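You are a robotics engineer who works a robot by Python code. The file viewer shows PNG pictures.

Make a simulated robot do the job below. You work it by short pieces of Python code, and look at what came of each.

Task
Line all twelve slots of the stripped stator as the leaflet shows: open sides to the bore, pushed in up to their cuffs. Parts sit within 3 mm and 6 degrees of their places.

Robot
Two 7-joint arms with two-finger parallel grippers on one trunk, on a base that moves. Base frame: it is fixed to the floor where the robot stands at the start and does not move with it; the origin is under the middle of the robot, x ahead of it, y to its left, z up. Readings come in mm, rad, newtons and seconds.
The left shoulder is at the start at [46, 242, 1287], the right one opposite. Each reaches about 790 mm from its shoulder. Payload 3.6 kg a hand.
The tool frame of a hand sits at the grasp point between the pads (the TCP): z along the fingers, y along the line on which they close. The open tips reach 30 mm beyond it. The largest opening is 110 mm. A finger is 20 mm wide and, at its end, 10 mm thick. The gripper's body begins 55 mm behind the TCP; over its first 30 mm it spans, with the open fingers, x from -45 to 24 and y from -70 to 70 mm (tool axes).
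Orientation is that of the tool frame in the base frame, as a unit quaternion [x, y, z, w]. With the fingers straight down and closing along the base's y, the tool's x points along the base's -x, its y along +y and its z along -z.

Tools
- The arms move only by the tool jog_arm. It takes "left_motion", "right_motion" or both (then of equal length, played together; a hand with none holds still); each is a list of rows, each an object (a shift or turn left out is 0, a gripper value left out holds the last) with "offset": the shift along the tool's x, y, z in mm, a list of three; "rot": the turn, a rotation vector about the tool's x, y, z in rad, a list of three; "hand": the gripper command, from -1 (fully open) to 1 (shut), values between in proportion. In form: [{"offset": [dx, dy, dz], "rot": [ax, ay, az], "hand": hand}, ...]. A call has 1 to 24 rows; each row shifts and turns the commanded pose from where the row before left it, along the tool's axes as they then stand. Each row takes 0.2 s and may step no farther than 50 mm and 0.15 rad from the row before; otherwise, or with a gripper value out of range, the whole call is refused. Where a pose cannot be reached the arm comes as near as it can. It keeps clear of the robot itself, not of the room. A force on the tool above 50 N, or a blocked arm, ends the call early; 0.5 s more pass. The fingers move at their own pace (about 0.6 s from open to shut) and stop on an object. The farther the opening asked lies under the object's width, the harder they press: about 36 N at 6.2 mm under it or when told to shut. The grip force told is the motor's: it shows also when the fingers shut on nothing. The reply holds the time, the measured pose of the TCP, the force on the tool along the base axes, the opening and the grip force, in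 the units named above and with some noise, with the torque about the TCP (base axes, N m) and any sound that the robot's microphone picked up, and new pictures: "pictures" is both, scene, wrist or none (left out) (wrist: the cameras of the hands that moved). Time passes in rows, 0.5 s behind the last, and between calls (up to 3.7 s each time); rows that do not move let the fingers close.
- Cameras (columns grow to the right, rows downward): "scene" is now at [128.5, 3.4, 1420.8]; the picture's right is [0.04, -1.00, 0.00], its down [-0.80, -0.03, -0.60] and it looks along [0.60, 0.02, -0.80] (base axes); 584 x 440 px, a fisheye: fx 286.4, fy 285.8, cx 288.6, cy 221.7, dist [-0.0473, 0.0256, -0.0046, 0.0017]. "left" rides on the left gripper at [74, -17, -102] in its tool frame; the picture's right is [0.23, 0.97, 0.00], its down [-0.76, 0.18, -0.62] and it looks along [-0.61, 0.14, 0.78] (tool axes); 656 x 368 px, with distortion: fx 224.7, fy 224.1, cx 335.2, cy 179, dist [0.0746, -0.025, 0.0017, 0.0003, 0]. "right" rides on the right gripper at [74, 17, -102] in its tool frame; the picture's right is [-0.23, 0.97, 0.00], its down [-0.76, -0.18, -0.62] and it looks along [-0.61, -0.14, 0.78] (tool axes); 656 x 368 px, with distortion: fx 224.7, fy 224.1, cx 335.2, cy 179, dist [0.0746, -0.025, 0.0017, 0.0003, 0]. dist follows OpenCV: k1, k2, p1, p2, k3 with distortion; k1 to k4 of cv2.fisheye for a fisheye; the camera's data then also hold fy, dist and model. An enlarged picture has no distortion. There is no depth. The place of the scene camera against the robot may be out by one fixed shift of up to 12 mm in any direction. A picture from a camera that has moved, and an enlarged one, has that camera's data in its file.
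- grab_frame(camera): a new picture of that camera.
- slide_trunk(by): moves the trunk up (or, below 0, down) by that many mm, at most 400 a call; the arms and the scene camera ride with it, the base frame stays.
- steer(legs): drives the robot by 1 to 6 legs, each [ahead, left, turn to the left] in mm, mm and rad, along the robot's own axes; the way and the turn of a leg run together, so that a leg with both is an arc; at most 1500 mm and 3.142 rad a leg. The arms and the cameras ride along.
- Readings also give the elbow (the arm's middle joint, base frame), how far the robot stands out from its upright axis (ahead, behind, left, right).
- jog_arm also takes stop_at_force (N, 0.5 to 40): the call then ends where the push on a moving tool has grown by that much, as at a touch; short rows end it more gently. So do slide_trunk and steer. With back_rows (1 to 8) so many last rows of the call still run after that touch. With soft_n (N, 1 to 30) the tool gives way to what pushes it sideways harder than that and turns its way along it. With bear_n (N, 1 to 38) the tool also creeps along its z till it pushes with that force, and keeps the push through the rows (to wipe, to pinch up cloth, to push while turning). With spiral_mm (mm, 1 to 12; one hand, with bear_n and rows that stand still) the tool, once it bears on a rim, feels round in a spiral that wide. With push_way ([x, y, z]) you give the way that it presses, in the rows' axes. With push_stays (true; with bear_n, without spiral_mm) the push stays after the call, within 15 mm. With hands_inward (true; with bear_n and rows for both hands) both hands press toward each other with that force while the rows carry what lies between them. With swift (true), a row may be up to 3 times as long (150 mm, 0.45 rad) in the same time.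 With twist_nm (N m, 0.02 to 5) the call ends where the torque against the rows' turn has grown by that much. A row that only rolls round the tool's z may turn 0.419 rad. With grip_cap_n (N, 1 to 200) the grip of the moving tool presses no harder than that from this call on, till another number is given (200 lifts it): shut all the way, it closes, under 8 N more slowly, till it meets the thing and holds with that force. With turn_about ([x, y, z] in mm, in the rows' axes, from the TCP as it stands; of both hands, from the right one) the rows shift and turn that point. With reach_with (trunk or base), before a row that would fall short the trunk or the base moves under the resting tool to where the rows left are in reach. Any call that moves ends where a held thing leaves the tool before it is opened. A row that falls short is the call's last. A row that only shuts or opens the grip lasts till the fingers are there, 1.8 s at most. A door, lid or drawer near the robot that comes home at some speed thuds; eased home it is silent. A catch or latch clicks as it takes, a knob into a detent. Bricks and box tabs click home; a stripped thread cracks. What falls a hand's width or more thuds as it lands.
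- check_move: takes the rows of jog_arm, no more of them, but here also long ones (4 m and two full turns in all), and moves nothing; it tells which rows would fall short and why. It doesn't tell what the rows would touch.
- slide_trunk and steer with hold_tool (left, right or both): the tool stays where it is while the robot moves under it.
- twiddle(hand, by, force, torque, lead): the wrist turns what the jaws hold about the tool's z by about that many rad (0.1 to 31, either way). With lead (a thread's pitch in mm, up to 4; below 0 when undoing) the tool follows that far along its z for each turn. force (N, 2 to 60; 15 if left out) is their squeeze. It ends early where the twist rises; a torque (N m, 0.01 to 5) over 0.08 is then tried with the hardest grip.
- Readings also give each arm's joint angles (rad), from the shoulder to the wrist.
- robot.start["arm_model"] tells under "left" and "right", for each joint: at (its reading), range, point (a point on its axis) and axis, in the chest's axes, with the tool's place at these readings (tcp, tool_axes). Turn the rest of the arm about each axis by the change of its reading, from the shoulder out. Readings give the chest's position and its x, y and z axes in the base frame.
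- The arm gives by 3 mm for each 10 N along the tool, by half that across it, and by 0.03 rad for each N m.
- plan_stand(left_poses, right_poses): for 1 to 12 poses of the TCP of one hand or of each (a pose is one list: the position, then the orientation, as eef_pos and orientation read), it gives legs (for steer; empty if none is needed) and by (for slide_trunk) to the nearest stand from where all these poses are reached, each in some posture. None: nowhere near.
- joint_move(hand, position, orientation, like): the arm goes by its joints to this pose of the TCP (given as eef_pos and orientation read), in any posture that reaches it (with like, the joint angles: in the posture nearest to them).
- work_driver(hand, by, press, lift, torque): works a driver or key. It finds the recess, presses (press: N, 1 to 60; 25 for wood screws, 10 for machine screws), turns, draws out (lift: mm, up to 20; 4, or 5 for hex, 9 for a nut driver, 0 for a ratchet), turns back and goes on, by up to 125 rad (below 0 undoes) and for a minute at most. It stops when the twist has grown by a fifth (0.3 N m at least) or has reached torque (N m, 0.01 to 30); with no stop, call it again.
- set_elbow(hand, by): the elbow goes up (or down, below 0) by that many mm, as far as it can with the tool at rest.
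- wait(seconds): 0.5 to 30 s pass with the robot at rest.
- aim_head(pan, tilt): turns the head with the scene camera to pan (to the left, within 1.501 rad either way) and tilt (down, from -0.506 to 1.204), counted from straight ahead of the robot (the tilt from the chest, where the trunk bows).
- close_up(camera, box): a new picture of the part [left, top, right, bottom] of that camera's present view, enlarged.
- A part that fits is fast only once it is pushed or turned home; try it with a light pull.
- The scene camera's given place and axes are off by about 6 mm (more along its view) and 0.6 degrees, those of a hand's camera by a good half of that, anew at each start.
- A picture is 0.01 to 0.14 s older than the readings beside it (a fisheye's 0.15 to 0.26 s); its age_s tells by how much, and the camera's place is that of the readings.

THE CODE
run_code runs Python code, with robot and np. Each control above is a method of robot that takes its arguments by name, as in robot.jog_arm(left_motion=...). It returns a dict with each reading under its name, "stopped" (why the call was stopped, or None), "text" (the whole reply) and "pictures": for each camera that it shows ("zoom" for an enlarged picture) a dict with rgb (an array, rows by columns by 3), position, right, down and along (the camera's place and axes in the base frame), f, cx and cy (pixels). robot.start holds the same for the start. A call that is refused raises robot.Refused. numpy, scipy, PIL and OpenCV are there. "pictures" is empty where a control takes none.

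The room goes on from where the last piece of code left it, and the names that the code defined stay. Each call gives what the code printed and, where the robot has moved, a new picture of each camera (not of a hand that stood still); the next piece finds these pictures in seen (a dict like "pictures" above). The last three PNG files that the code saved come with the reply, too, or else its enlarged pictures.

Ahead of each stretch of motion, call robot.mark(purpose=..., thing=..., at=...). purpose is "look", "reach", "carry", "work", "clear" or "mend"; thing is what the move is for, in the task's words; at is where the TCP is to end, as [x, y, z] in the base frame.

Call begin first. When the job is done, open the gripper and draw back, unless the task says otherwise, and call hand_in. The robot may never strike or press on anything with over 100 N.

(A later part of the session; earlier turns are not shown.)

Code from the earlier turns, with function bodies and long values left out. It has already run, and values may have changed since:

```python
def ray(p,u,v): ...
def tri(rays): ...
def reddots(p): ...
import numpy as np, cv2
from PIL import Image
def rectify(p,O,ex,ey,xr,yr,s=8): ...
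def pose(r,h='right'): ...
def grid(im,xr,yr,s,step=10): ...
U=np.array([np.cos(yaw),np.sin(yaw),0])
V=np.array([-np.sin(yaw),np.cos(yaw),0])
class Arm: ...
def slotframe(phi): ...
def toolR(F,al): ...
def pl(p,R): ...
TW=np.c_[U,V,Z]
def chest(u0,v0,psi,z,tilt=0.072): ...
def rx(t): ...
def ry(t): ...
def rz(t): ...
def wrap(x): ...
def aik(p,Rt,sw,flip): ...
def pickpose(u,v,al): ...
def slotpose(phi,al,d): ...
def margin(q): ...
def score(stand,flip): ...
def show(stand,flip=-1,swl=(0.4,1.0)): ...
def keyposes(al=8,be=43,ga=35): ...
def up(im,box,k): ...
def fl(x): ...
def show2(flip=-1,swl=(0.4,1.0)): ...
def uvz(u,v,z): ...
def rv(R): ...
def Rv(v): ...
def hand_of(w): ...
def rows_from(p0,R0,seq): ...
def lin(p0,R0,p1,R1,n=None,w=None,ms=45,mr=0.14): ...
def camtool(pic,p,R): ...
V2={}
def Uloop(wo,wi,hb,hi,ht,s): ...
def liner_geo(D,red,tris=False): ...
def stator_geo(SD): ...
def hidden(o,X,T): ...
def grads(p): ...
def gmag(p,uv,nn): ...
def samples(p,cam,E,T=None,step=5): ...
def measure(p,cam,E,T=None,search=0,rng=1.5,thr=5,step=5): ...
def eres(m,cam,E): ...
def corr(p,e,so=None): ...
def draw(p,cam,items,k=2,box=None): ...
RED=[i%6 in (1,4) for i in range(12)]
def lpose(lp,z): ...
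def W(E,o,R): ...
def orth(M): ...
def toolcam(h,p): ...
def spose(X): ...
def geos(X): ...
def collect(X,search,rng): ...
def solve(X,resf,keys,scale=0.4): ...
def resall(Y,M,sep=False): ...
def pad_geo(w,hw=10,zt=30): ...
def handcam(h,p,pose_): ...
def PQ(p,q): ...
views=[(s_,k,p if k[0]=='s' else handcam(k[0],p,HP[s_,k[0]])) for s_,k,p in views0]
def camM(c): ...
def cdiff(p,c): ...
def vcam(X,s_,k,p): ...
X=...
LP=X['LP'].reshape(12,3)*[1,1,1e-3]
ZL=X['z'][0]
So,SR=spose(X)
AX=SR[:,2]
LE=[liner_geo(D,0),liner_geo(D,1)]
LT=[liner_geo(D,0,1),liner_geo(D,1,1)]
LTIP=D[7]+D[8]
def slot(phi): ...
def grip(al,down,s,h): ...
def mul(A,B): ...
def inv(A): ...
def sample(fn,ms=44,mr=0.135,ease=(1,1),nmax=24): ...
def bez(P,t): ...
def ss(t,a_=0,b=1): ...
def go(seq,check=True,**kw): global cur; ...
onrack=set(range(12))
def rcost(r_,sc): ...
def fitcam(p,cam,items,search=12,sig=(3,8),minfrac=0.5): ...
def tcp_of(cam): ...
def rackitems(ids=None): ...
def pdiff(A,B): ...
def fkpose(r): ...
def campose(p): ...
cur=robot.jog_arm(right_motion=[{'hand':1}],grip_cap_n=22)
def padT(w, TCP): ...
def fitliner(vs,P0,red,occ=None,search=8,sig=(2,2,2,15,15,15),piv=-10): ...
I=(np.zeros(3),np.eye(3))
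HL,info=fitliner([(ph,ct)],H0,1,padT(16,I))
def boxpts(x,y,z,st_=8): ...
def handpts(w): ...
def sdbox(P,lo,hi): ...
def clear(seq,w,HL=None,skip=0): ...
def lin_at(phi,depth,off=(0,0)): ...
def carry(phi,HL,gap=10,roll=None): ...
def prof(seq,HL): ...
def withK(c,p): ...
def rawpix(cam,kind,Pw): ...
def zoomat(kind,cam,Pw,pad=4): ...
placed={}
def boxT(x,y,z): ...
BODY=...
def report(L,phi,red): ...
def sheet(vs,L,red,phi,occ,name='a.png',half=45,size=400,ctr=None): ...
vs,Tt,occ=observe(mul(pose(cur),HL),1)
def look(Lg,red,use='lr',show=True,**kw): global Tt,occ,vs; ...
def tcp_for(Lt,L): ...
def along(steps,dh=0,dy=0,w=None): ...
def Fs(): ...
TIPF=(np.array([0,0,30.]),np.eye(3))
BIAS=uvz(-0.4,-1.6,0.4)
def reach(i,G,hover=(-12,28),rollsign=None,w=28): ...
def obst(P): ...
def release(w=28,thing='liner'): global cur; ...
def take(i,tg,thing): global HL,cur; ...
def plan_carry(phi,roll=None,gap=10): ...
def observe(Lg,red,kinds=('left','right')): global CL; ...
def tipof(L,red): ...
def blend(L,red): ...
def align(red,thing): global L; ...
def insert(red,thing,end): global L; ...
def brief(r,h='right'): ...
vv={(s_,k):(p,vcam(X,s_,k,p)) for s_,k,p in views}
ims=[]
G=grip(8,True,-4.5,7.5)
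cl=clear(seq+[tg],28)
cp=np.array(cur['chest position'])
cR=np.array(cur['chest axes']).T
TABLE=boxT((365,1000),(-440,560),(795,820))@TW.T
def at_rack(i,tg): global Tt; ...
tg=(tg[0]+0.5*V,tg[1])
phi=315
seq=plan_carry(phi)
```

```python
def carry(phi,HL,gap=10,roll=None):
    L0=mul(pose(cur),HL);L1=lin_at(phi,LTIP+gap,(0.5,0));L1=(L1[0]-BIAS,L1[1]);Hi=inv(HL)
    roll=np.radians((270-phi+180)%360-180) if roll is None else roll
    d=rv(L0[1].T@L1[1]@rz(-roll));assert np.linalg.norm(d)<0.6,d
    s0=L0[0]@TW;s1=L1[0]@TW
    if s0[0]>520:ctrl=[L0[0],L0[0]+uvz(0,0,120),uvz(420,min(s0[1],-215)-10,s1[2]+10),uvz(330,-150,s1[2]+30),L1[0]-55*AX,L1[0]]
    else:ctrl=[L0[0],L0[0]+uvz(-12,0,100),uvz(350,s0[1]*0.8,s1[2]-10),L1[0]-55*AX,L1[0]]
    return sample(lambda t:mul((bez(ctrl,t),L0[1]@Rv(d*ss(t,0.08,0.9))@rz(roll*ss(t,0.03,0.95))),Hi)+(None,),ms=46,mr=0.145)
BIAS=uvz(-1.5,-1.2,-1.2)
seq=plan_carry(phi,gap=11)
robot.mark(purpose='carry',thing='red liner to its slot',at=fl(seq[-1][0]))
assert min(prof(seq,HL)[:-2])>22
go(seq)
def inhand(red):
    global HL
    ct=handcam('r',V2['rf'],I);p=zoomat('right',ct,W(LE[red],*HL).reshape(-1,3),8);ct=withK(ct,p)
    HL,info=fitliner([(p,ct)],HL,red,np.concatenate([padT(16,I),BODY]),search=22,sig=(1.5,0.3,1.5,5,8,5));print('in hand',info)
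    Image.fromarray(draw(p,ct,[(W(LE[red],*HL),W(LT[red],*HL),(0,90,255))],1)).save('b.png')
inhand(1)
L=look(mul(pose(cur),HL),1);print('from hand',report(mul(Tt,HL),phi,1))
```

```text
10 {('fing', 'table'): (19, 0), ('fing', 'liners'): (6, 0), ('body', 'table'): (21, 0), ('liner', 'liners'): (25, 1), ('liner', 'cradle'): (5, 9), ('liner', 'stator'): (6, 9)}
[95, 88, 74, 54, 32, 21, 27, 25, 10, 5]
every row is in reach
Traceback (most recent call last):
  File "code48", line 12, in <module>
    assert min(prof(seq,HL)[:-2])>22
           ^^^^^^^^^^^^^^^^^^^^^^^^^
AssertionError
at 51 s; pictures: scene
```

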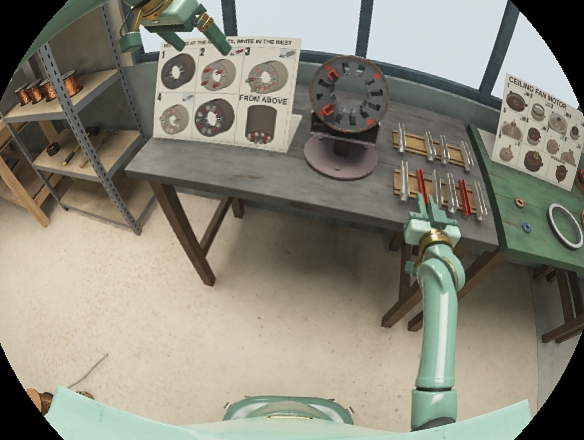

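```python
p1,c1=vv[(2,'ls')];p2,c2=vv[(0,'rs')];p3,c3=vv[(0,'ss')];p4,c4=vv[(0,'ls')]
Xc,e=tri([ray(c2,15,161),ray(c3,549,374),ray(c4,131,62)]);print((Xc-So)@SR,e)
Xc,e=tri([ray(c1,463,90),ray(c3,156,484)]);print((Xc-So)@SR,e)
def carry(phi,HL,gap=10,roll=None):
    L0=mul(pose(cur),HL);L1=lin_at(phi,LTIP+gap,(0.5,0));L1=(L1[0]-BIAS,L1[1]);Hi=inv(HL)
    roll=np.radians((270-phi+180)%360-180) if roll is None else roll
    d=rv(L0[1].T@L1[1]@rz(-roll));assert np.linalg.norm(d)<0.6,d
    s0=L0[0]@TW;s1=L1[0]@TW
    if s0[0]>520:ctrl=[L0[0],L0[0]+uvz(0,0,120),uvz(420,min(s0[1],-215)-10,s1[2]+10),uvz(330,-150,s1[2]+30),L1[0]-55*AX,L1[0]]
    else:ctrl=[L0[0],L0[0]+uvz(-25,0,110),uvz(340,min(s0[1]*0.8,-190),s1[2]+10),L1[0]-55*AX,L1[0]]
    return sample(lambda t:mul((bez(ctrl,t),L0[1]@Rv(d*ss(t,0.08,0.9))@rz(roll*ss(t,0.03,0.95))),Hi)+(None,),ms=46,mr=0.145)
seq=plan_carry(phi,gap=11)
```

```text
[73.554 68.106 -7.72 ] [np.float64(18.332287963078603), np.float64(20.09018838670525), np.float64(10.672458694111999)]
[-75.344  53.277   7.664] [np.float64(0.5710583751101392), np.float64(0.5710583751101871)]
10 {('fing', 'table'): (19, 0), ('fing', 'liners'): (6, 0), ('body', 'table'): (21, 0), ('liner', 'liners'): (24, 1), ('liner', 'cradle'): (5, 9), ('liner', 'stator'): (6, 9)}
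[96, 91, 80, 62, 43, 33, 33, 27, 11, 5]
every row is in reach
at 51 s; pictures: scene
```

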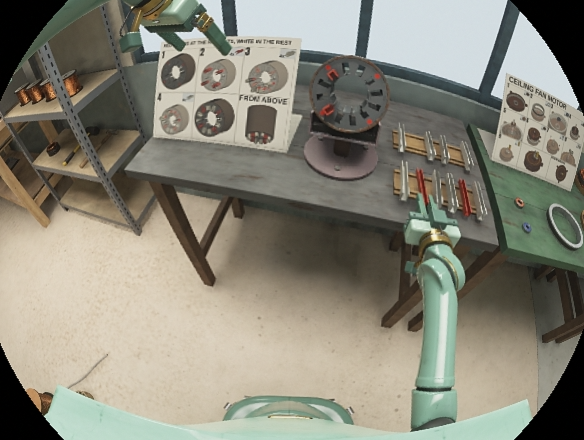

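```python
robot.mark(purpose='carry',thing='red liner to its slot',at=fl(seq[-1][0]))
go(seq)
def inhand(red):
    global HL
    ct=handcam('r',V2['rf'],I);p=zoomat('right',ct,W(LE[red],*HL).reshape(-1,3),8);ct=withK(ct,p)
    HL,info=fitliner([(p,ct)],HL,red,np.concatenate([padT(16,I),BODY]),search=22,sig=(1.5,0.3,1.5,5,8,5));print('in hand',info)
    Image.fromarray(draw(p,ct,[(W(LE[red],*HL),W(LT[red],*HL),(0,90,255))],1)).save('b.png')
inhand(1)
L=look(mul(pose(cur),HL),1);print('from hand',report(mul(Tt,HL),phi,1))
```

```text
stop:  | t 53.3 | uvz [ 365.7  -37.8 1034.7] | F [-0.7, 0.1, -1.2] | w 15.3 21.0 | q [ 0.65 -0.2  -0.53  2.   -0.08 -1.98  0.36] | chest [-114.6, -100.3, 1163.9]
   rows 10 err uvz [ 1.72 -0.46 -1.85] mrad [-0.9  4.2 -0. ]
in hand {'e': array([ 0.26,  0.08, -1.38, -3.7 ,  6.88, -1.26]), 'n': [(189, 0.37, 0.88)]}
left (232, 0.1) [ 0.5 -0.2  0.3 -0.2  1.1 -0. ]
right (247, 0.19) vision-reading [-2.17 -1.32 -1.42] [-0.1 -0.  -0.5]
lr tip(h,y,s) [ -0.55  -0.46 -11.16] shoulder [  -0.93   -0.64 -105.09] rot mrad [-1.9  4.1 -0.1] {'e': array([-0.12,  0.03, -0.4 , -0.58,  0.73,  1.97]), 'n': [(155, 0.1, 0.96), (124, 0.36, 0.86)]}
from hand tip(h,y,s) [ -0.51  -0.56 -10.75] shoulder [  -0.82   -0.69 -104.69] rot mrad [-1.4  3.3 -2.1]
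at 53 s; pictures: scene, right, b.png, a.png
```

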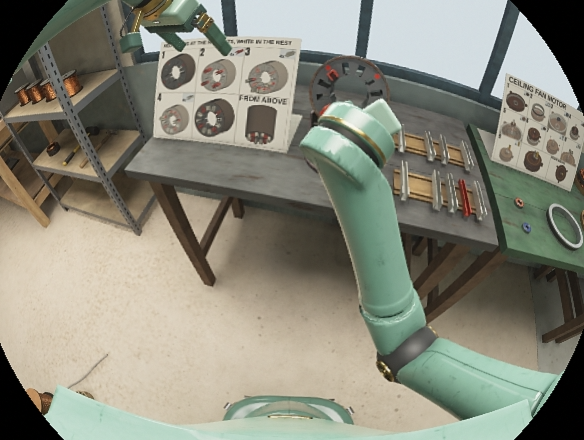

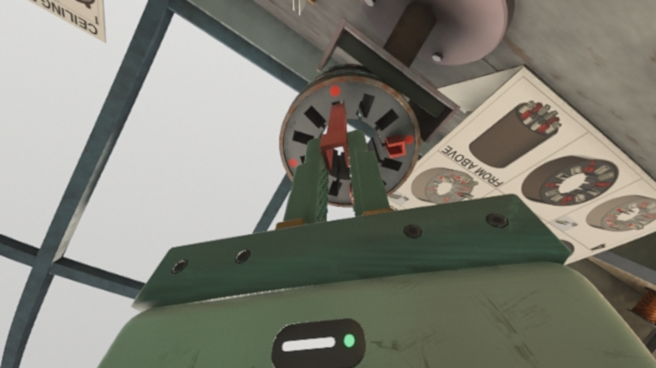

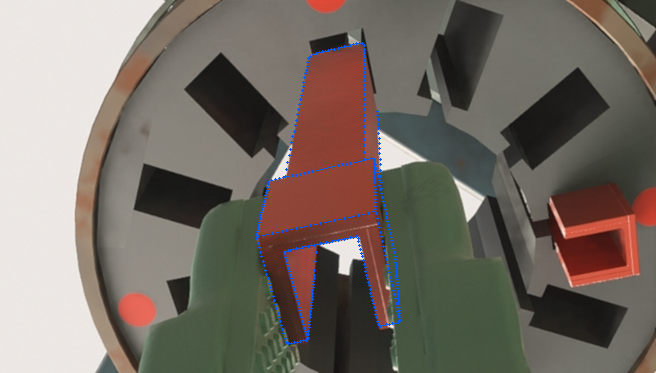

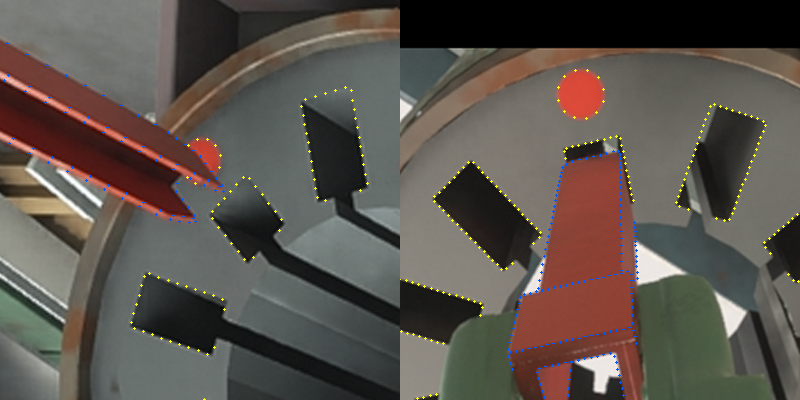

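```python
print(W(np.array([[10,0,30.],[-10,0,30]]),*inv(HL)))
if align(1,'red liner'):insert(1,'red liner',0)
```

```text
[[-1.804 -0.258 -5.842]
 [17.997 -0.18  -3.029]]
stop:  | t 54.2 | uvz [ 374.8  -37.4 1033.7] | F [0.5, -0.9, 0.2] | w 15.3 20.8 | q [ 0.66 -0.19 -0.52  1.96 -0.07 -1.96  0.36] | chest [-114.7, -100.3, 1164.0]
   rows 2 err uvz [-0.05 -0.14  0.69] mrad [ 0.8 -3.5 -0.5]
left (223, 0.1) [-0.  -0.  -0.1 -0.3 -0.1 -0.3]
right (253, 0.2) vision-reading [-1.37 -0.99 -1.77] [-0.3 -0.1  0.4]
lr tip(h,y,s) [ 1.47  0.57 -1.41] shoulder [  1.11   0.34 -95.34] rot mrad [-2.5  3.8  2.6] {'e': array([-0.11,  0.04, -0.41, -0.58,  1.08,  2.91]), 'n': [(174, 0.09, 0.96), (125, 0.38, 0.87)]}
stop: stopped in row 11 (right hand): the force on the tool changed by as much as was asked; the | t 59.5 | uvz [ 465.   -38.  1000.2] | F [-2.6, -1.9, 0.0] | w 15.3 20.7 | q [ 0.82 -0.09 -0.48  1.62 -0.03 -1.69  0.39] | chest [-115.1, -100.7, 1164.1]
   rows 11 err uvz [-5.69  0.04  2.42] mrad [2.8 4.1 6.9]
F [-1.3 -0.2 -2.9] [-0.05, 0.0, 0.0]
left (250, 0.1) [-0.1 -0.1 -0.4 -0.4 -0.4 -0.1]
right (169, 0.18) vision-reading [-1.95 -0.75 -1.82] [ 0.4 -0.3 -0.9]
lr tip(h,y,s) [-0.03 -0.79 94.16] shoulder [ 0.11 -0.38  0.23] rot mrad [ 4.4 -1.5  2.9] {'e': array([-0.21,  0.06, -0.53, -3.15, -2.83,  2.77]), 'n': [(27, 0.16, 1.0), (57, 0.16, 0.83)]}
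at 59 s; pictures: scene, right, a.png
```

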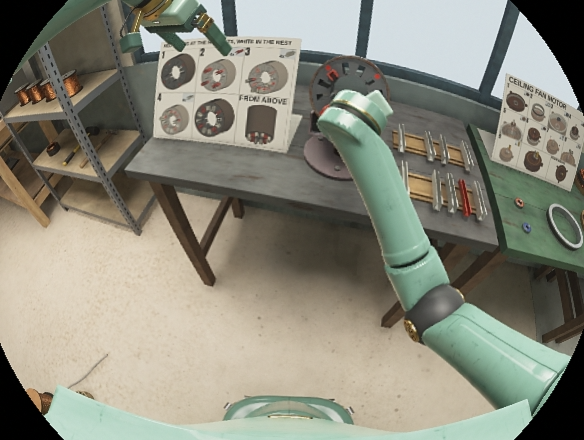

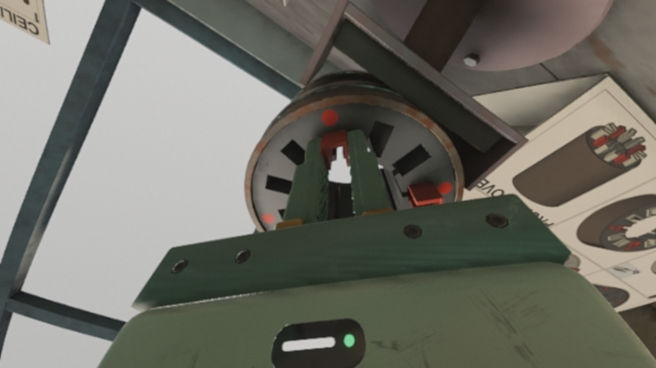

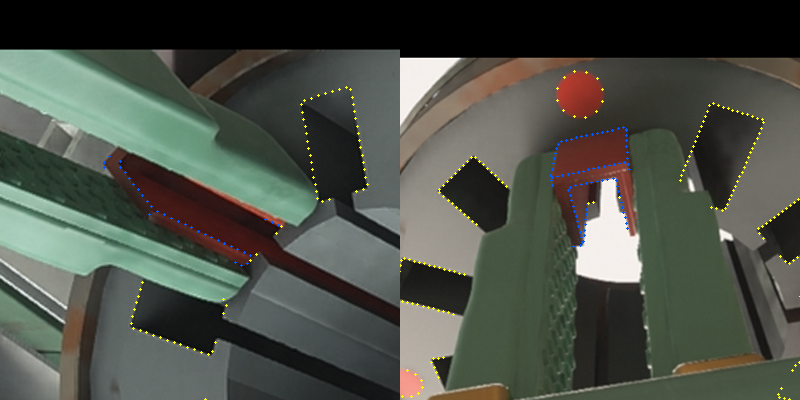

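```python
placed[315]=lin_at(315,0)
def reach(i,G,hover=(-12,28),rollsign=None,w=28,back=22,w0=None):
    tg=mul(lpose(LP[i],ZL),G);p0,R0=pose(cur);S=(p0-back*AX,R0);A=mul(S,TIPF);B=mul((tg[0]-BIAS+uvz(hover[0],0,hover[1]),tg[1]),TIPF)
    z0,z1=A[1][:,2],B[1][:,2];ax_=np.cross(z0,z1);sw=ax_/np.linalg.norm(ax_)*np.arccos(z0@z1)
    Rr=(Rv(sw)@A[1]).T@B[1];roll=np.arctan2(Rr[1,0],Rr[0,0])
    if rollsign and np.sign(roll)!=rollsign:roll+=2*np.pi*rollsign
    s0=A[0]@TW;s1=B[0]@TW
    if s1[0]>520:ctrl=[A[0],A[0]-80*AX,uvz(400,min(s1[1],-210)-10,s0[2]+10),uvz(520,min(s1[1],-250)-20,950),B[0]+uvz(-25,-5,45),B[0]]
    else:ctrl=[A[0],A[0]-60*AX,uvz(390,s1[1]*0.8,s0[2]-20),B[0]+uvz(-15,0,60),B[0]]
    print('roll',round(roll,2))
    return [S+(w0,)]+sample(lambda t:mul((bez(ctrl,t),Rv(sw*ss(t,0.0,0.92))@A[1]@rz(roll*ss(t,0.0,0.92))),inv(TIPF))+(w,),ms=46,mr=0.145,ease=(0,1)),tg
def safe(seq,w):
    out=[];hp=np.vstack(list(handpts(w).values()))
    for s in seq:
        o=obst(W(hp,*s[:2]));k=min(o,key=o.get);out.append(k[:2]+str(round(o[k])))
    print(out);return min(int(x[2:]) for x in out[1:])
seq,tg=reach(4,G,hover=(-22,36),w=26)
assert safe(seq,26)>5
ck=robot.check_move(right_motion=rows_from(*pose(cur),seq+[tg]))['text'];print(ck);assert 'every' in ck
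release(26,'red liner')
robot.mark(purpose='reach',thing='red liner',at=fl(tg[0]))
go(seq);at_rack(4,tg)
```

```text
roll 0.79
['cu2', 'cu30', 'cu53', 'cr64', 'cr85', 'li102', 'li86', 'li70', 'li43', 'li23', 'li16']
every row is in reach
released 26.2 None
stop:  | t 63.2 | uvz [ 388.6 -332.5  881.5] | F [0.1, -0.2, 0.4] | w 26.3 0.1 | q [-0.04  0.35  0.13  1.99 -0.11 -0.52  0.73] | chest [-113.3, -99.6, 1162.6]
   rows 11 err uvz [ 1.5   0.32 -0.66] mrad [-2.6 -3.3 -3. ]
(548, 0.32) vision-reading [-2.58 -0.13 -2.66] [-1.1 -0.1 -1.3] vision-target [-21.58   1.38  33.88] [-3.7 -3.4 -4.3]
at 63 s; pictures: scene, right, a.png
```

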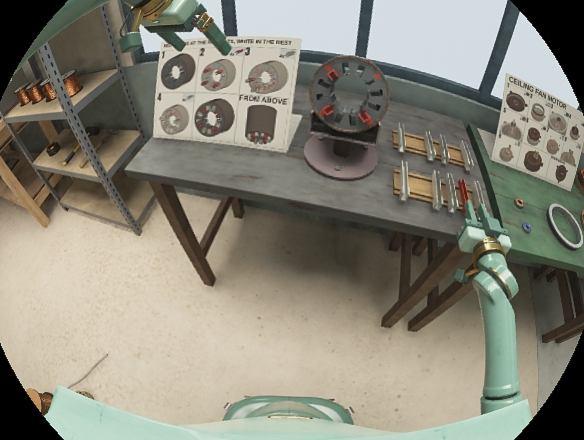

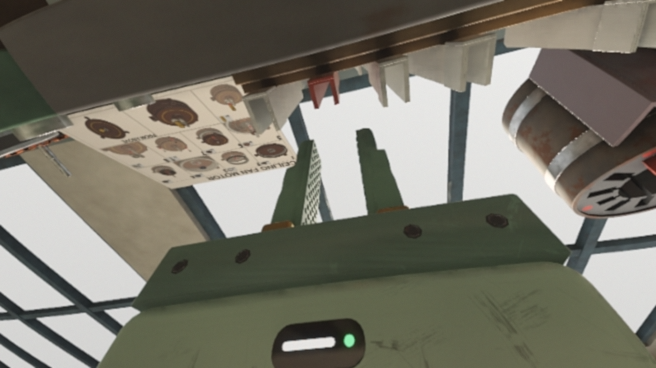

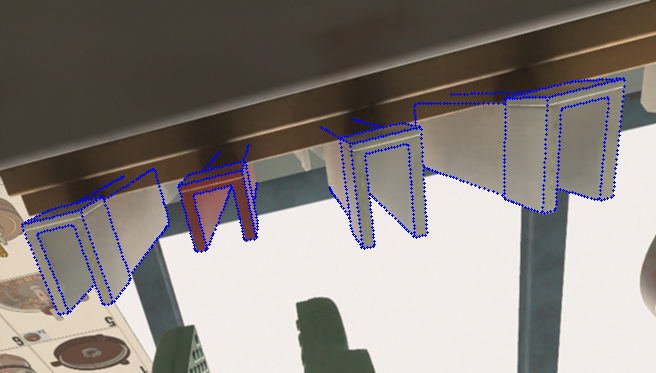

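```python
def take(i,tg,thing):
    global HL,cur
    p0,R0=pose(cur);T1=mul(tg,mul(inv(Tt),(p0,R0)));d=rv(R0.T@T1[1])
    seq=[(p0+(T1[0]-p0)*t,R0@Rv(d*min(1,t*1.3)),None) for t in (0.5,0.9,1)]+[T1+(None,),T1+(0,)]
    robot.mark(purpose='reach',thing=thing,at=fl(T1[0]))
    off=mul(Tt,inv((p0,R0)))
    go(seq,grip_cap_n=22)
    assert 14.5<cur['right_width']<17 and not cur['stopped']
    H0=mul(inv(mul(off,pose(cur))),lpose(LP[i],ZL));H0[0][1]=0
    z=H0[1][:,2]*[1,0,1];z/=np.linalg.norm(z);y=np.array([0,np.sign(H0[1][1,1]),0]);HL=(H0[0],np.c_[np.cross(y,z),y,z])
    if i>5:inhand(RED[i])
    onrack.discard(i)
def do_carry(phi,thing,gap=11,roll=None):
    global L
    red=phi%90==45
    seq=carry(phi,HL,gap,roll);cl=clear(seq,16,HL,1);print(len(seq),cl)
    pf=[{k:round(float(v)) for k,v in obst(W(boxpts((0,15 if red else 23),(-7,7),(-22,94)),*mul(s[:2],HL))).items()} for s in seq]
    print('stator',[min(x['stator'],x['cradle']) for x in pf],'cuffs',[x['cuffs'] for x in pf])
    assert min(min(x['stator'],x['cradle'],x['cuffs']) for x in pf[:-3])>12 and min(v[0] for v in cl.values())>2
    ck=robot.check_move(right_motion=rows_from(*pose(cur),(seq if len(seq)<24 else seq[::2])+[mul(lin_at(phi,0),inv(HL))]))['text'];assert 'every' in ck,ck
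    robot.mark(purpose='carry',thing=thing+' to its slot',at=fl(seq[-1][0]))
    go(seq);inhand(red)
    L=look(mul(pose(cur),HL),red);print('from hand',report(mul(Tt,HL),phi,red))
take(4,tg,'red liner');phi=45
do_carry(phi,'red liner')
```

```text
stop:  | t 64.9 | uvz [ 410.3 -332.1  847.9] | F [0.0, 1.0, 1.0] | w 15.4 20.2 | q [ 0.03  0.32  0.11  1.83 -0.17 -0.38  0.71] | chest [-113.2, -99.6, 1162.6]
   rows 5 err uvz [0.12 1.75 0.28] mrad [3.8 2.3 3.8]
20 {('fing', 'table'): (18, 0), ('fing', 'liners'): (10, 0), ('body', 'table'): (21, 0), ('liner', 'liners'): (25, 1), ('liner', 'stator'): (6, 19)}
stator [220, 212, 199, 186, 172, 160, 148, 136, 125, 115, 102, 90, 77, 65, 55, 46, 40, 31, 15, 6] cuffs [292, 271, 251, 236, 221, 208, 194, 181, 167, 154, 141, 129, 116, 104, 92, 80, 67, 56, 53, 51]
stop:  | t 69.5 | uvz [ 388.3  -39.  1099.8] | F [-1.0, 0.2, -0.1] | w 15.3 20.1 | q [ 1.07  0.18 -0.89  1.97  0.42 -2.29 -0.61] | chest [-113.7, -100.1, 1163.8]
   rows 20 err uvz [ 0.14 -1.05  1.39] mrad [ 1.1  2.5 -1.9]
in hand {'e': array([-0.24,  0.09,  0.18, -1.91, -1.25,  0.72]), 'n': [(174, 0.31, 0.83)]}
left (242, 0.09) [ 0.1 -0.1  0.3 -0.1  0.4  0. ]
right (228, 0.11) vision-reading [-1.43 -1.28 -1.92] [ 1.5  1.  -1.5]
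lr tip(h,y,s) [ -1.03  -0.52 -10.3 ] shoulder [  -0.85   -0.23 -104.24] rot mrad [ 3.  -1.9  1.4] {'e': array([ 0.18,  0.14,  0.53,  0.88, -1.48, -2.9 ]), 'n': [(136, 0.29, 0.8), (121, 0.2, 0.88)]}
from hand tip(h,y,s) [ -1.05  -0.55 -10.84] shoulder [  -1.02   -0.34 -104.78] rot mrad [ 2.2 -0.4  4.3]
at 69 s; pictures: scene, right, b.png, a.png
```

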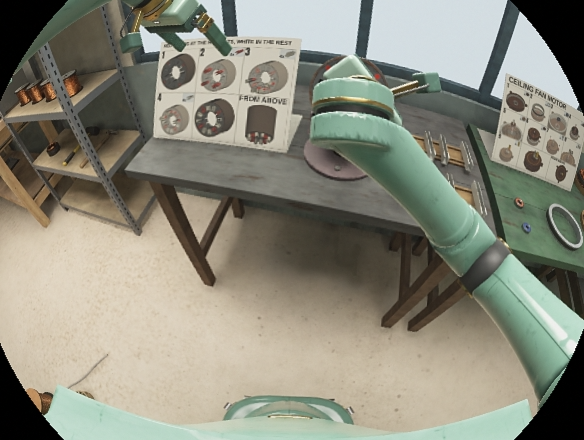

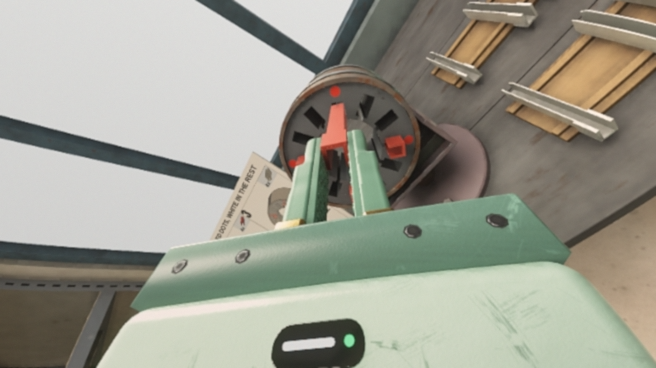

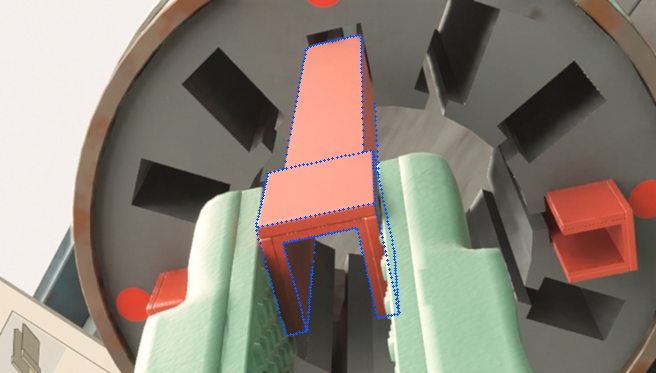

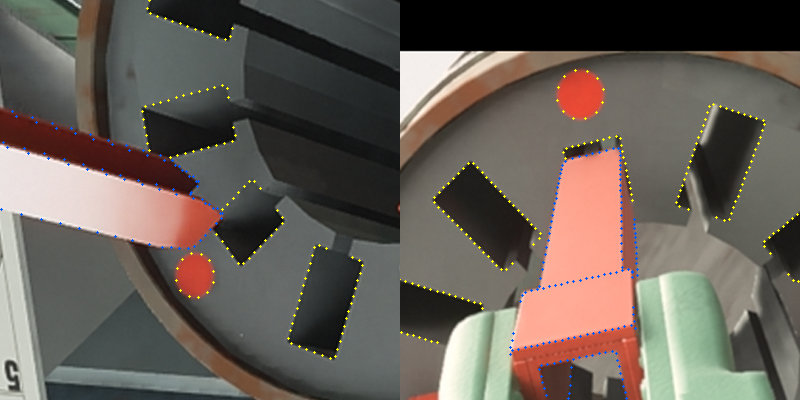

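```python
print(W(np.array([[10,0,30.],[-10,0,30]]),*inv(HL)))
if align(1,'red liner'):insert(1,'red liner',0)
```

```text
[[-1.953 -0.098 -5.967]
 [17.849 -0.117 -3.161]]
stop:  | t 70.1 | uvz [ 396.2  -37.3 1094.4] | F [0.3, -0.1, -0.3] | w 15.3 20.2 | q [ 1.08  0.19 -0.91  1.94  0.41 -2.25 -0.61] | chest [-113.6, -100.2, 1163.8]
   rows 2 err uvz [ 0.42  0.6  -1.75] mrad [-3.6  1.3 -7.8]
left (238, 0.1) [ 0.  -0.1  0.  -0.   0.1 -0.2]
right (230, 0.1) vision-reading [-1.94 -1.76 -0.64] [-1.6 -0.3  0.7]
lr tip(h,y,s) [ 0.24 -0.91 -1.95] shoulder [  0.83  -0.37 -95.88] rot mrad [ 5.8 -6.3 -7.5] {'e': array([ 0.19,  0.15,  0.54,  0.73, -1.61, -4.3 ]), 'n': [(139, 0.37, 0.8), (124, 0.2, 0.88)]}
stop: stopped in row 11 (right hand): the force on the tool changed by as much as was asked; the | t 75.2 | uvz [ 485.8  -38.8 1061.3] | F [-3.3, -4.6, 1.8] | w 15.3 19.4 | q [ 1.22  0.28 -1.03  1.6   0.34 -1.83 -0.62] | chest [-113.5, -101.3, 1163.3]
   rows 11 err uvz [-7.38 -0.95  1.28] mrad [-3.9 -1.7  4.6]
F [-2.1 -2.  -5.2] [-0.03, 0.0, -0.09]
left (222, 0.1) [-0.4  0.1 -0.5 -0.4 -0.9  0.1]
right (166, 0.11) vision-reading [-1.01 -0.93 -0.14] [ 1.6  0.2 -1.2]
lr tip(h,y,s) [-0.38 -0.07 94.28] shoulder [ 0.31 -0.33  0.35] rot mrad [-2.7 -7.3 -1.5] {'e': array([ 0.17,  0.12,  0.5 ,  0.05, -8.78, -1.64]), 'n': [(16, 0.38, 0.67), (64, 0.2, 0.89)]}
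at 75 s; pictures: scene, right, a.png
```

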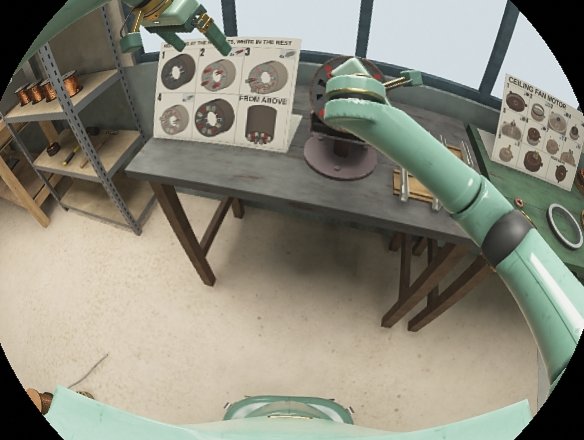

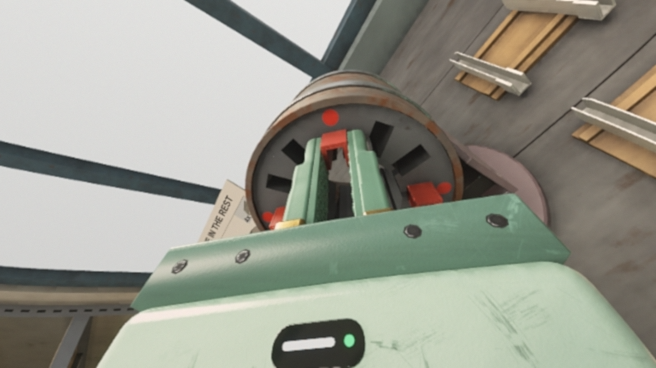

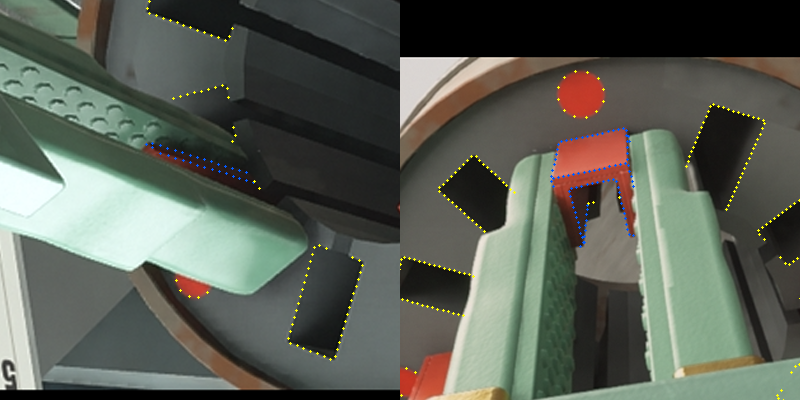

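```python
placed[45]=lin_at(45,0)
def do_reach(i,G,thing,rel=None,hover=None,w=26,rollsign=None,back=22,w0=None):
    global tg
    hover=hover or ((-22,38) if i<6 else (-12,33))
    seq,tg=reach(i,G,hover=hover,w=w,rollsign=rollsign,back=back,w0=w0)
    assert safe(seq,w)>5
    ck=robot.check_move(right_motion=rows_from(*pose(cur),(seq if len(seq)<24 else seq[::2])+[tg]))['text'];assert 'every' in ck,ck
    if rel:release(w,rel)
    robot.mark(purpose='reach',thing=thing,at=fl(tg[0]))
    go(seq);at_rack(i,tg)
GW=grip(8,True,-7,10)
do_reach(2,GW,'white liner','red liner')
```

```text
roll 2.38
['cu3', 'cu30', 'cu42', 'cu51', 'cu62', 'st74', 'cr75', 'cr77', 'cr79', 'cr83', 'cr87', 'cr92', 'cr97', 'cr103', 'li104', 'li95', 'li80', 'li51', 'li27', 'li18']
released 26.4 None
stop:  | t 81.4 | uvz [ 382.6 -246.3  886.3] | F [-0.2, -0.3, 0.1] | w 26.4 0.0 | q [ 0.07  0.39 -0.22  2.03 -0.47 -0.86  1.26] | chest [-113.2, -99.4, 1163.3]
   rows 20 err uvz [ 2.05  1.07 -0.36] mrad [ 6.8 -6.  -1.9]
(431, 0.29) vision-reading [-1.68  0.52 -4.02] [-0.2  1.3  1.1] vision-target [-20.13   2.78  34.82] [ 6.6 -4.7 -0.8]
at 81 s; pictures: scene, right, a.png
```

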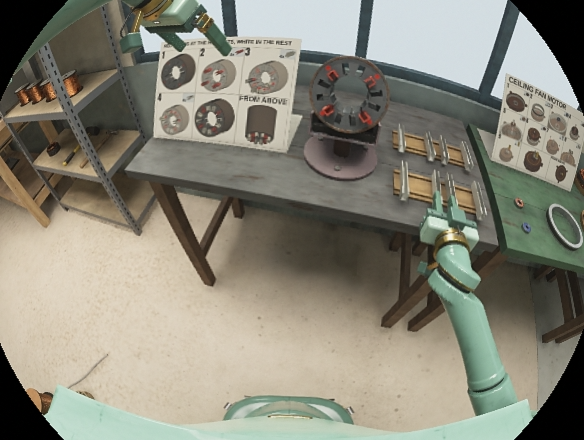

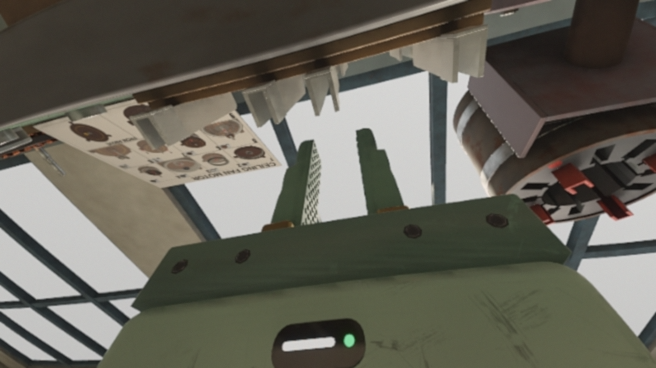

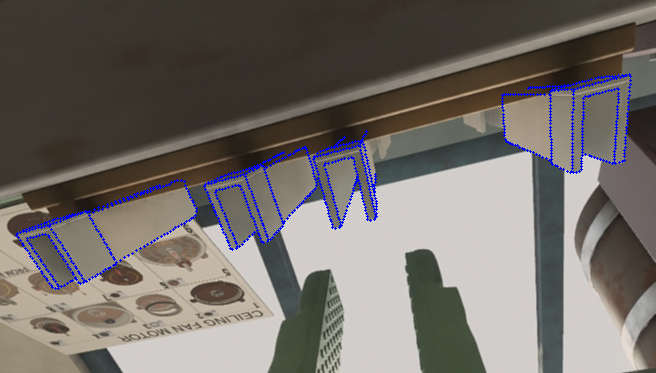

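```python
take(2,tg,'white liner');phi=345
do_carry(phi,'white liner')
```

```text
stop:  | t 83.3 | uvz [ 401.7 -250.4  850.3] | F [-0.7, 0.1, -0.1] | w 15.2 20.0 | q [ 0.1   0.36 -0.22  1.87 -0.59 -0.74  1.31] | chest [-113.3, -99.4, 1163.4]
   rows 5 err uvz [-1.01 -1.32 -1.17] mrad [-5.1  6.7  2.8]
13 {('fing', 'table'): (20, 0), ('fing', 'liners'): (14, 0), ('body', 'table'): (26, 0), ('liner', 'liners'): (28, 1), ('liner', 'stator'): (6, 12), ('liner', 'cradle'): (28, 12), ('liner', 'cuffs'): (10, 12)}
stator [143, 135, 121, 105, 88, 74, 62, 53, 45, 41, 33, 16, 6] cuffs [218, 196, 173, 154, 136, 118, 100, 82, 64, 45, 25, 10, 10]
stop:  | t 86.4 | uvz [ 368.4  -56.6 1057.3] | F [-0.1, -0.6, 0.7] | w 15.2 20.3 | q [ 0.8   0.   -0.67  2.03  0.18 -2.22  0.14] | chest [-113.4, -99.3, 1163.5]
   rows 13 err uvz [-0.14  0.23  2.07] mrad [ 4.4 -4.9  0.3]
in hand {'e': array([-2.2 , -0.01, -0.89,  8.91,  0.08,  0.85]), 'n': [(157, 0.2, 0.72)]}
left (185, 0.1) [ 0.4 -0.1  0.3 -0.1  0.9  0.1]
right (173, 0.14) vision-reading [-0.87 -0.58 -2.37] [ 3.1  1.4 -0.9]
lr tip(h,y,s) [ -0.07   0.03 -10.65] shoulder [  -0.19    0.94 -104.58] rot mrad [9.7 1.2 9.8] {'e': array([ 0.34,  0.22,  1.07,  3.54, -1.75,  1.69]), 'n': [(210, 0.18, 0.98), (141, 0.23, 0.88)]}
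from hand tip(h,y,s) [ -0.23   0.17 -11.73] shoulder [  -0.51    0.74 -105.67] rot mrad [6.1 2.9 8.1]
at 86 s; pictures: scene, right, b.png, a.png
```

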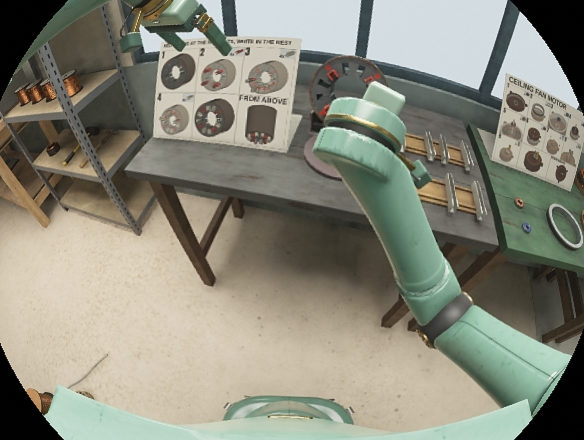

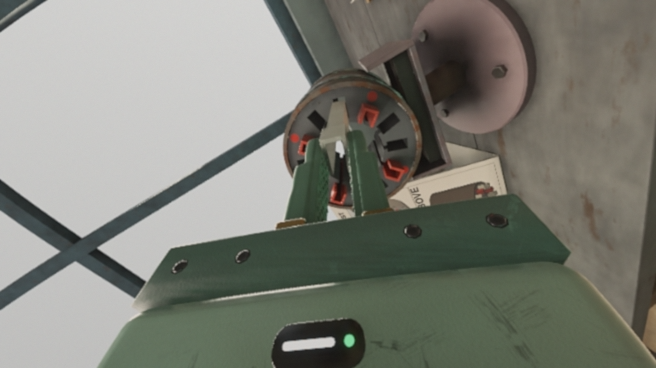

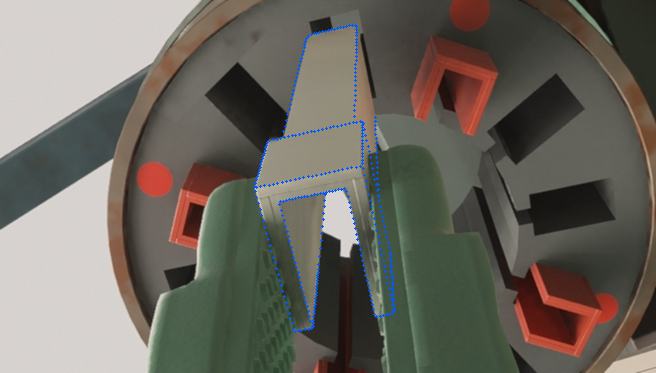

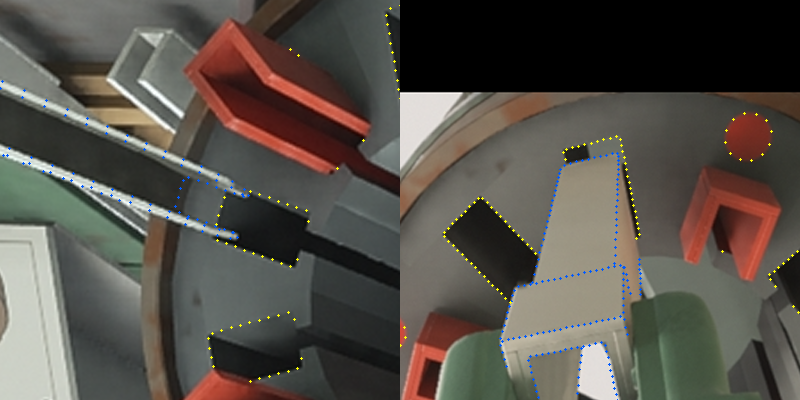

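```python
def lead():
    c=W(np.array([[10,0,30.],[-10,0,30]]),*inv(HL));return c[c[:,2].argmax()]
print(lead())
if align(0,'white liner'):insert(0,'white liner',26.5+lead()[2])
```

```text
[20.693  0.031 -5.653]
stop:  | t 87.1 | uvz [ 377.1  -55.1 1053. ] | F [-0.3, 0.2, 0.2] | w 15.2 20.1 | q [ 0.81  0.02 -0.68  2.    0.17 -2.19  0.14] | chest [-113.3, -99.4, 1163.5]
   rows 2 err uvz [ 0.85  0.37 -0.59] mrad [-1.6 -0.6 -0.7]
left (180, 0.1) [ 0.1 -0.1  0.   0.2  0.1 -0.2]
right (165, 0.11) vision-reading [-2.56 -1.21 -1.26] [ 1.   0.5 -0.1]
lr tip(h,y,s) [ 0.24  0.52 -2.98] shoulder [  0.38   0.5  -96.91] rot mrad [-0.2 -1.4 -3.8] {'e': array([ 0.33,  0.21,  1.07,  3.13, -1.35,  0.34]), 'n': [(213, 0.11, 0.9), (148, 0.21, 0.9)]}
stop:  | t 90.5 | uvz [ 450.3  -55.4 1025.6] | F [-0.3, -0.3, -0.3] | w 15.2 20.1 | q [ 0.92  0.12 -0.7   1.74  0.18 -1.92  0.16] | chest [-113.5, -99.4, 1164.3]
   rows 6 err uvz [ 1.75  0.08 -1.1 ] mrad [-0.8  1.7  0.4]
F [-0.3 -0.4 -0.3] [0.01, -0.07, 0.1]
left (223, 0.1) [-0.  -0.  -0.  -0.1 -0.1 -0.1]
right (144, 0.11) vision-reading [-3.46 -1.79 -0.05] [ 0.2 -0.5  0.5]
lr tip(h,y,s) [-0.91 -0.34 74.07] shoulder [ -0.39   0.59 -19.86] rot mrad [ 9.8 -5.4 -4.7] {'e': array([ 0.28,  0.22,  1.24, 10.32, -6.24, -2.58]), 'n': [(123, 0.22, 0.95), (97, 0.27, 0.93)]}
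at 91 s; pictures: scene, right, a.png
```

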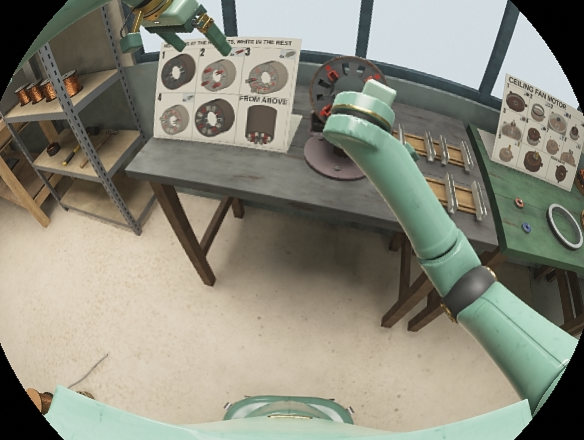

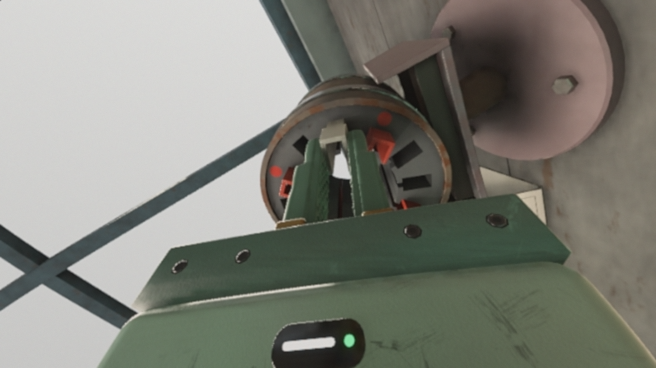

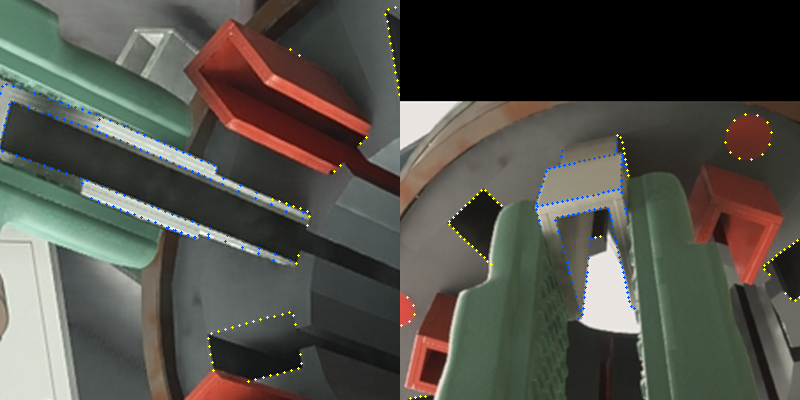

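```python
def lookfree(depth,red,use='lr',search=8):
    global vs,Tt,occ
    Lg=lin_at(phi,depth);vs,Tt,occ=observe(Lg,red)
    L2,info=fitliner([vs[k] for k in use],Lg,red,occ,search=search,sig=(0.5,0.5,5,5,5,15));print(use,report(L2,phi,red),info['n'])
    sheet(vs,L2,red,phi,occ)
    c=W(W(np.array([[10,0,30.],[-10,0,30]]),*Tt),*inv(slot(phi)));print('leading tip edge',c[c[:,2].argmax()].round(1))
    return L2
def shove(thing='white liner',h=14):
    global L,cur
    ld=lead();depth=-((L[0]-So)@AX);back=22+ld[2]+3.5
    release(23,thing)
    seq=along([-0.6*back],0.6*(h-ld[0]))+along([-back,-back],h-ld[0])+along([-back],h-ld[0],w=4)
    robot.mark(purpose='reach',thing='end of the '+thing+"'s cuff",at=fl(seq[-1][0]))
    go(seq);assert cur['right_width']<7
    e=(seq[-1][0]-pose(cur)[0])@slot(phi)[1];T=depth+3.5+e[2]
    seq=along([8,T-4,T,T+3,T+6],e[0],e[1])
    robot.mark(purpose='work',thing='push the '+thing+' home to its cuff',at=fl(seq[2][0]))
    go(seq,stop_at_force=8);print('F',Fs())
    L=lookfree(0,0)
shove()
```

```text
released 22.9 None
stop:  | t 93.0 | uvz [ 430.4  -62.3 1030.2] | F [-0.8, -0.2, 0.4] | w 6.4 0.0 | q [ 0.87  0.12 -0.68  1.83  0.19 -1.99  0.15] | chest [-113.6, -99.5, 1164.3]
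   rows 4 err uvz [-0.25 -0.21 -0.95] mrad [-2.2  1.2  3.5]
stop: stopped in row 5 (right hand): the force on the tool changed by as much as was asked; the  | t 95.0 | uvz [ 451.   -61.9 1024.1] | F [-4.3, -3.2, 0.0] | w 4.2 0.0 | q [ 0.92  0.14 -0.7   1.74  0.2  -1.92  0.17] | chest [-113.7, -100.2, 1164.0]
   rows 5 err uvz [-7.36  0.26  3.01] mrad [-1.9  3.  -3.3]
F [-1.7 -1.4 -4.9]
left (217, 0.09) [-0.3  0.  -0.4 -0.1 -0.7  0.1]
right (138, 0.11) vision-reading [-1.83 -0.89 -0.75] [ 1.8 -0.2 -0.1]
lr tip(h,y,s) [-0.4  -0.37 94.09] shoulder [-0.43 -0.37  0.16] rot mrad [ 0.   0.4 -4.2] [(80, 0.17, 0.9), (21, 0.16, 0.88)]
leading tip edge [ 14.3   0.6 -23.9]
at 95 s; pictures: scene, right, a.png
```

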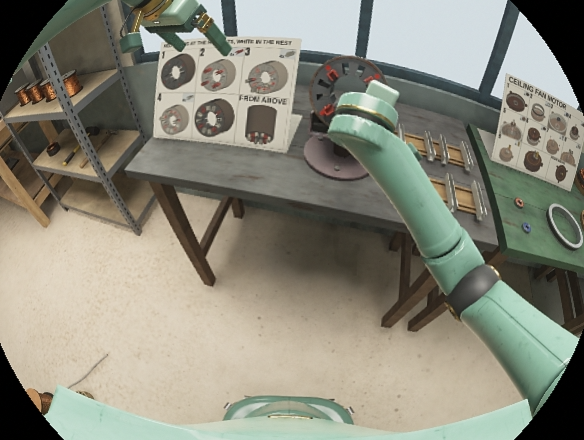

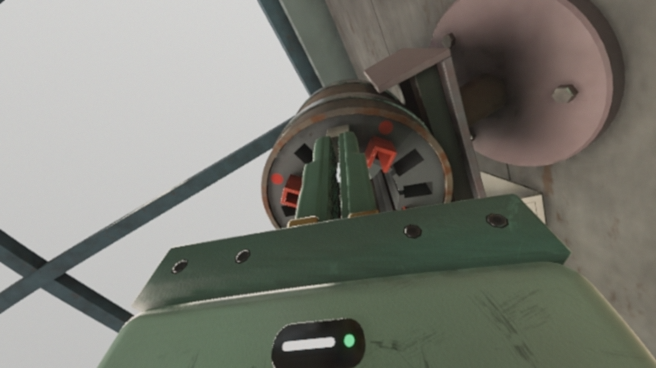

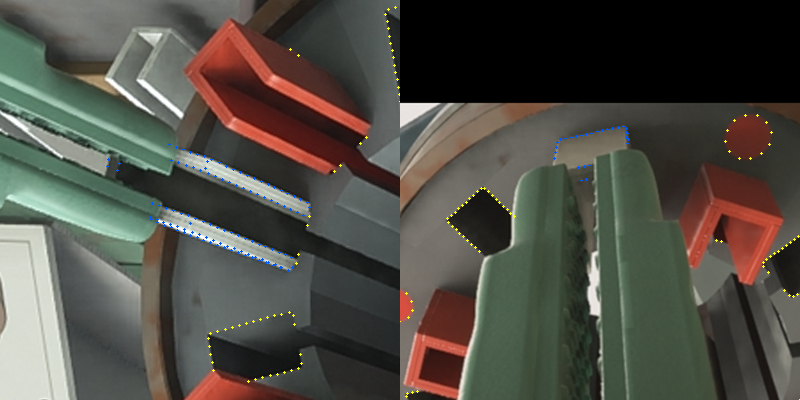

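```python
placed[345]=lin_at(345,0)
BIAS=uvz(-1.8,-0.6,-2.0)
do_reach(3,GW,'white liner',back=12)
def near_ok():
    d=(Tt[0]-pose(cur)[0]-BIAS);assert np.abs(d).max()<3.5,d
near_ok()
take(3,tg,'white liner');phi=285
do_carry(phi,'white liner')
```

```text
roll 1.33
['cu12', 'cu43', 'cu60', 'cr71', 'cr80', 'cr91', 'cr105', 'li107', 'li104', 'li82', 'li51', 'li28', 'li18']
stop:  | t 97.9 | uvz [ 383.5 -291.   885.6] | F [-0.4, -0.8, 0.2] | w 26.3 0.1 | q [-0.    0.48 -0.1   2.04 -0.37 -0.71  1.19] | chest [-113.8, -100.2, 1163.6]
   rows 13 err uvz [-0.2   0.07 -1.86] mrad [ 2.4 -1.4  1.3]
(330, 0.26) vision-reading [-1.65  0.21 -0.53] [-0.3  0.1 -1.1] vision-target [-22.05   0.88  37.61] [ 2.1 -1.3  0.2]
stop:  | t 99.8 | uvz [ 406.9 -291.9  847.5] | F [-0.7, -0.4, -0.2] | w 15.2 20.9 | q [ 0.05  0.41 -0.1   1.85 -0.52 -0.56  1.21] | chest [-113.9, -100.2, 1163.6]
   rows 5 err uvz [ 1.29 -0.   -0.49] mrad [ 2.1 -1.3  0.2]
11 {('fing', 'table'): (18, 0), ('body', 'table'): (22, 0), ('liner', 'cradle'): (0, 10), ('liner', 'cuffs'): (2, 9), ('liner', 'stator'): (6, 10)}
stator [180, 172, 154, 126, 93, 58, 33, 31, 23, 9, 0] cuffs [244, 221, 194, 162, 127, 89, 51, 26, 11, 6, 8]
Traceback (most recent call last):
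  File "code59", line 8, in <module>
    do_carry(phi,'white liner')
    ~~~~~~~~^^^^^^^^^^^^^^^^^^^
  File "code53", line 19, in do_carry
    assert min(min(x['stator'],x['cradle'],x['cuffs']) for x in pf[:-3])>12 and min(v[0] for v in cl.values())>2
           ^^^^^^^^^^^^^^^^^^^^^^^^^^^^^^^^^^^^^^^^^^^^^^^^^^^^^^^^^^^^^^^^^^^^^^^^^^^^^^^^^^^^^^^^^^^^^^^^^^^^^
AssertionError
at 100 s; pictures: scene, right, a.png
```

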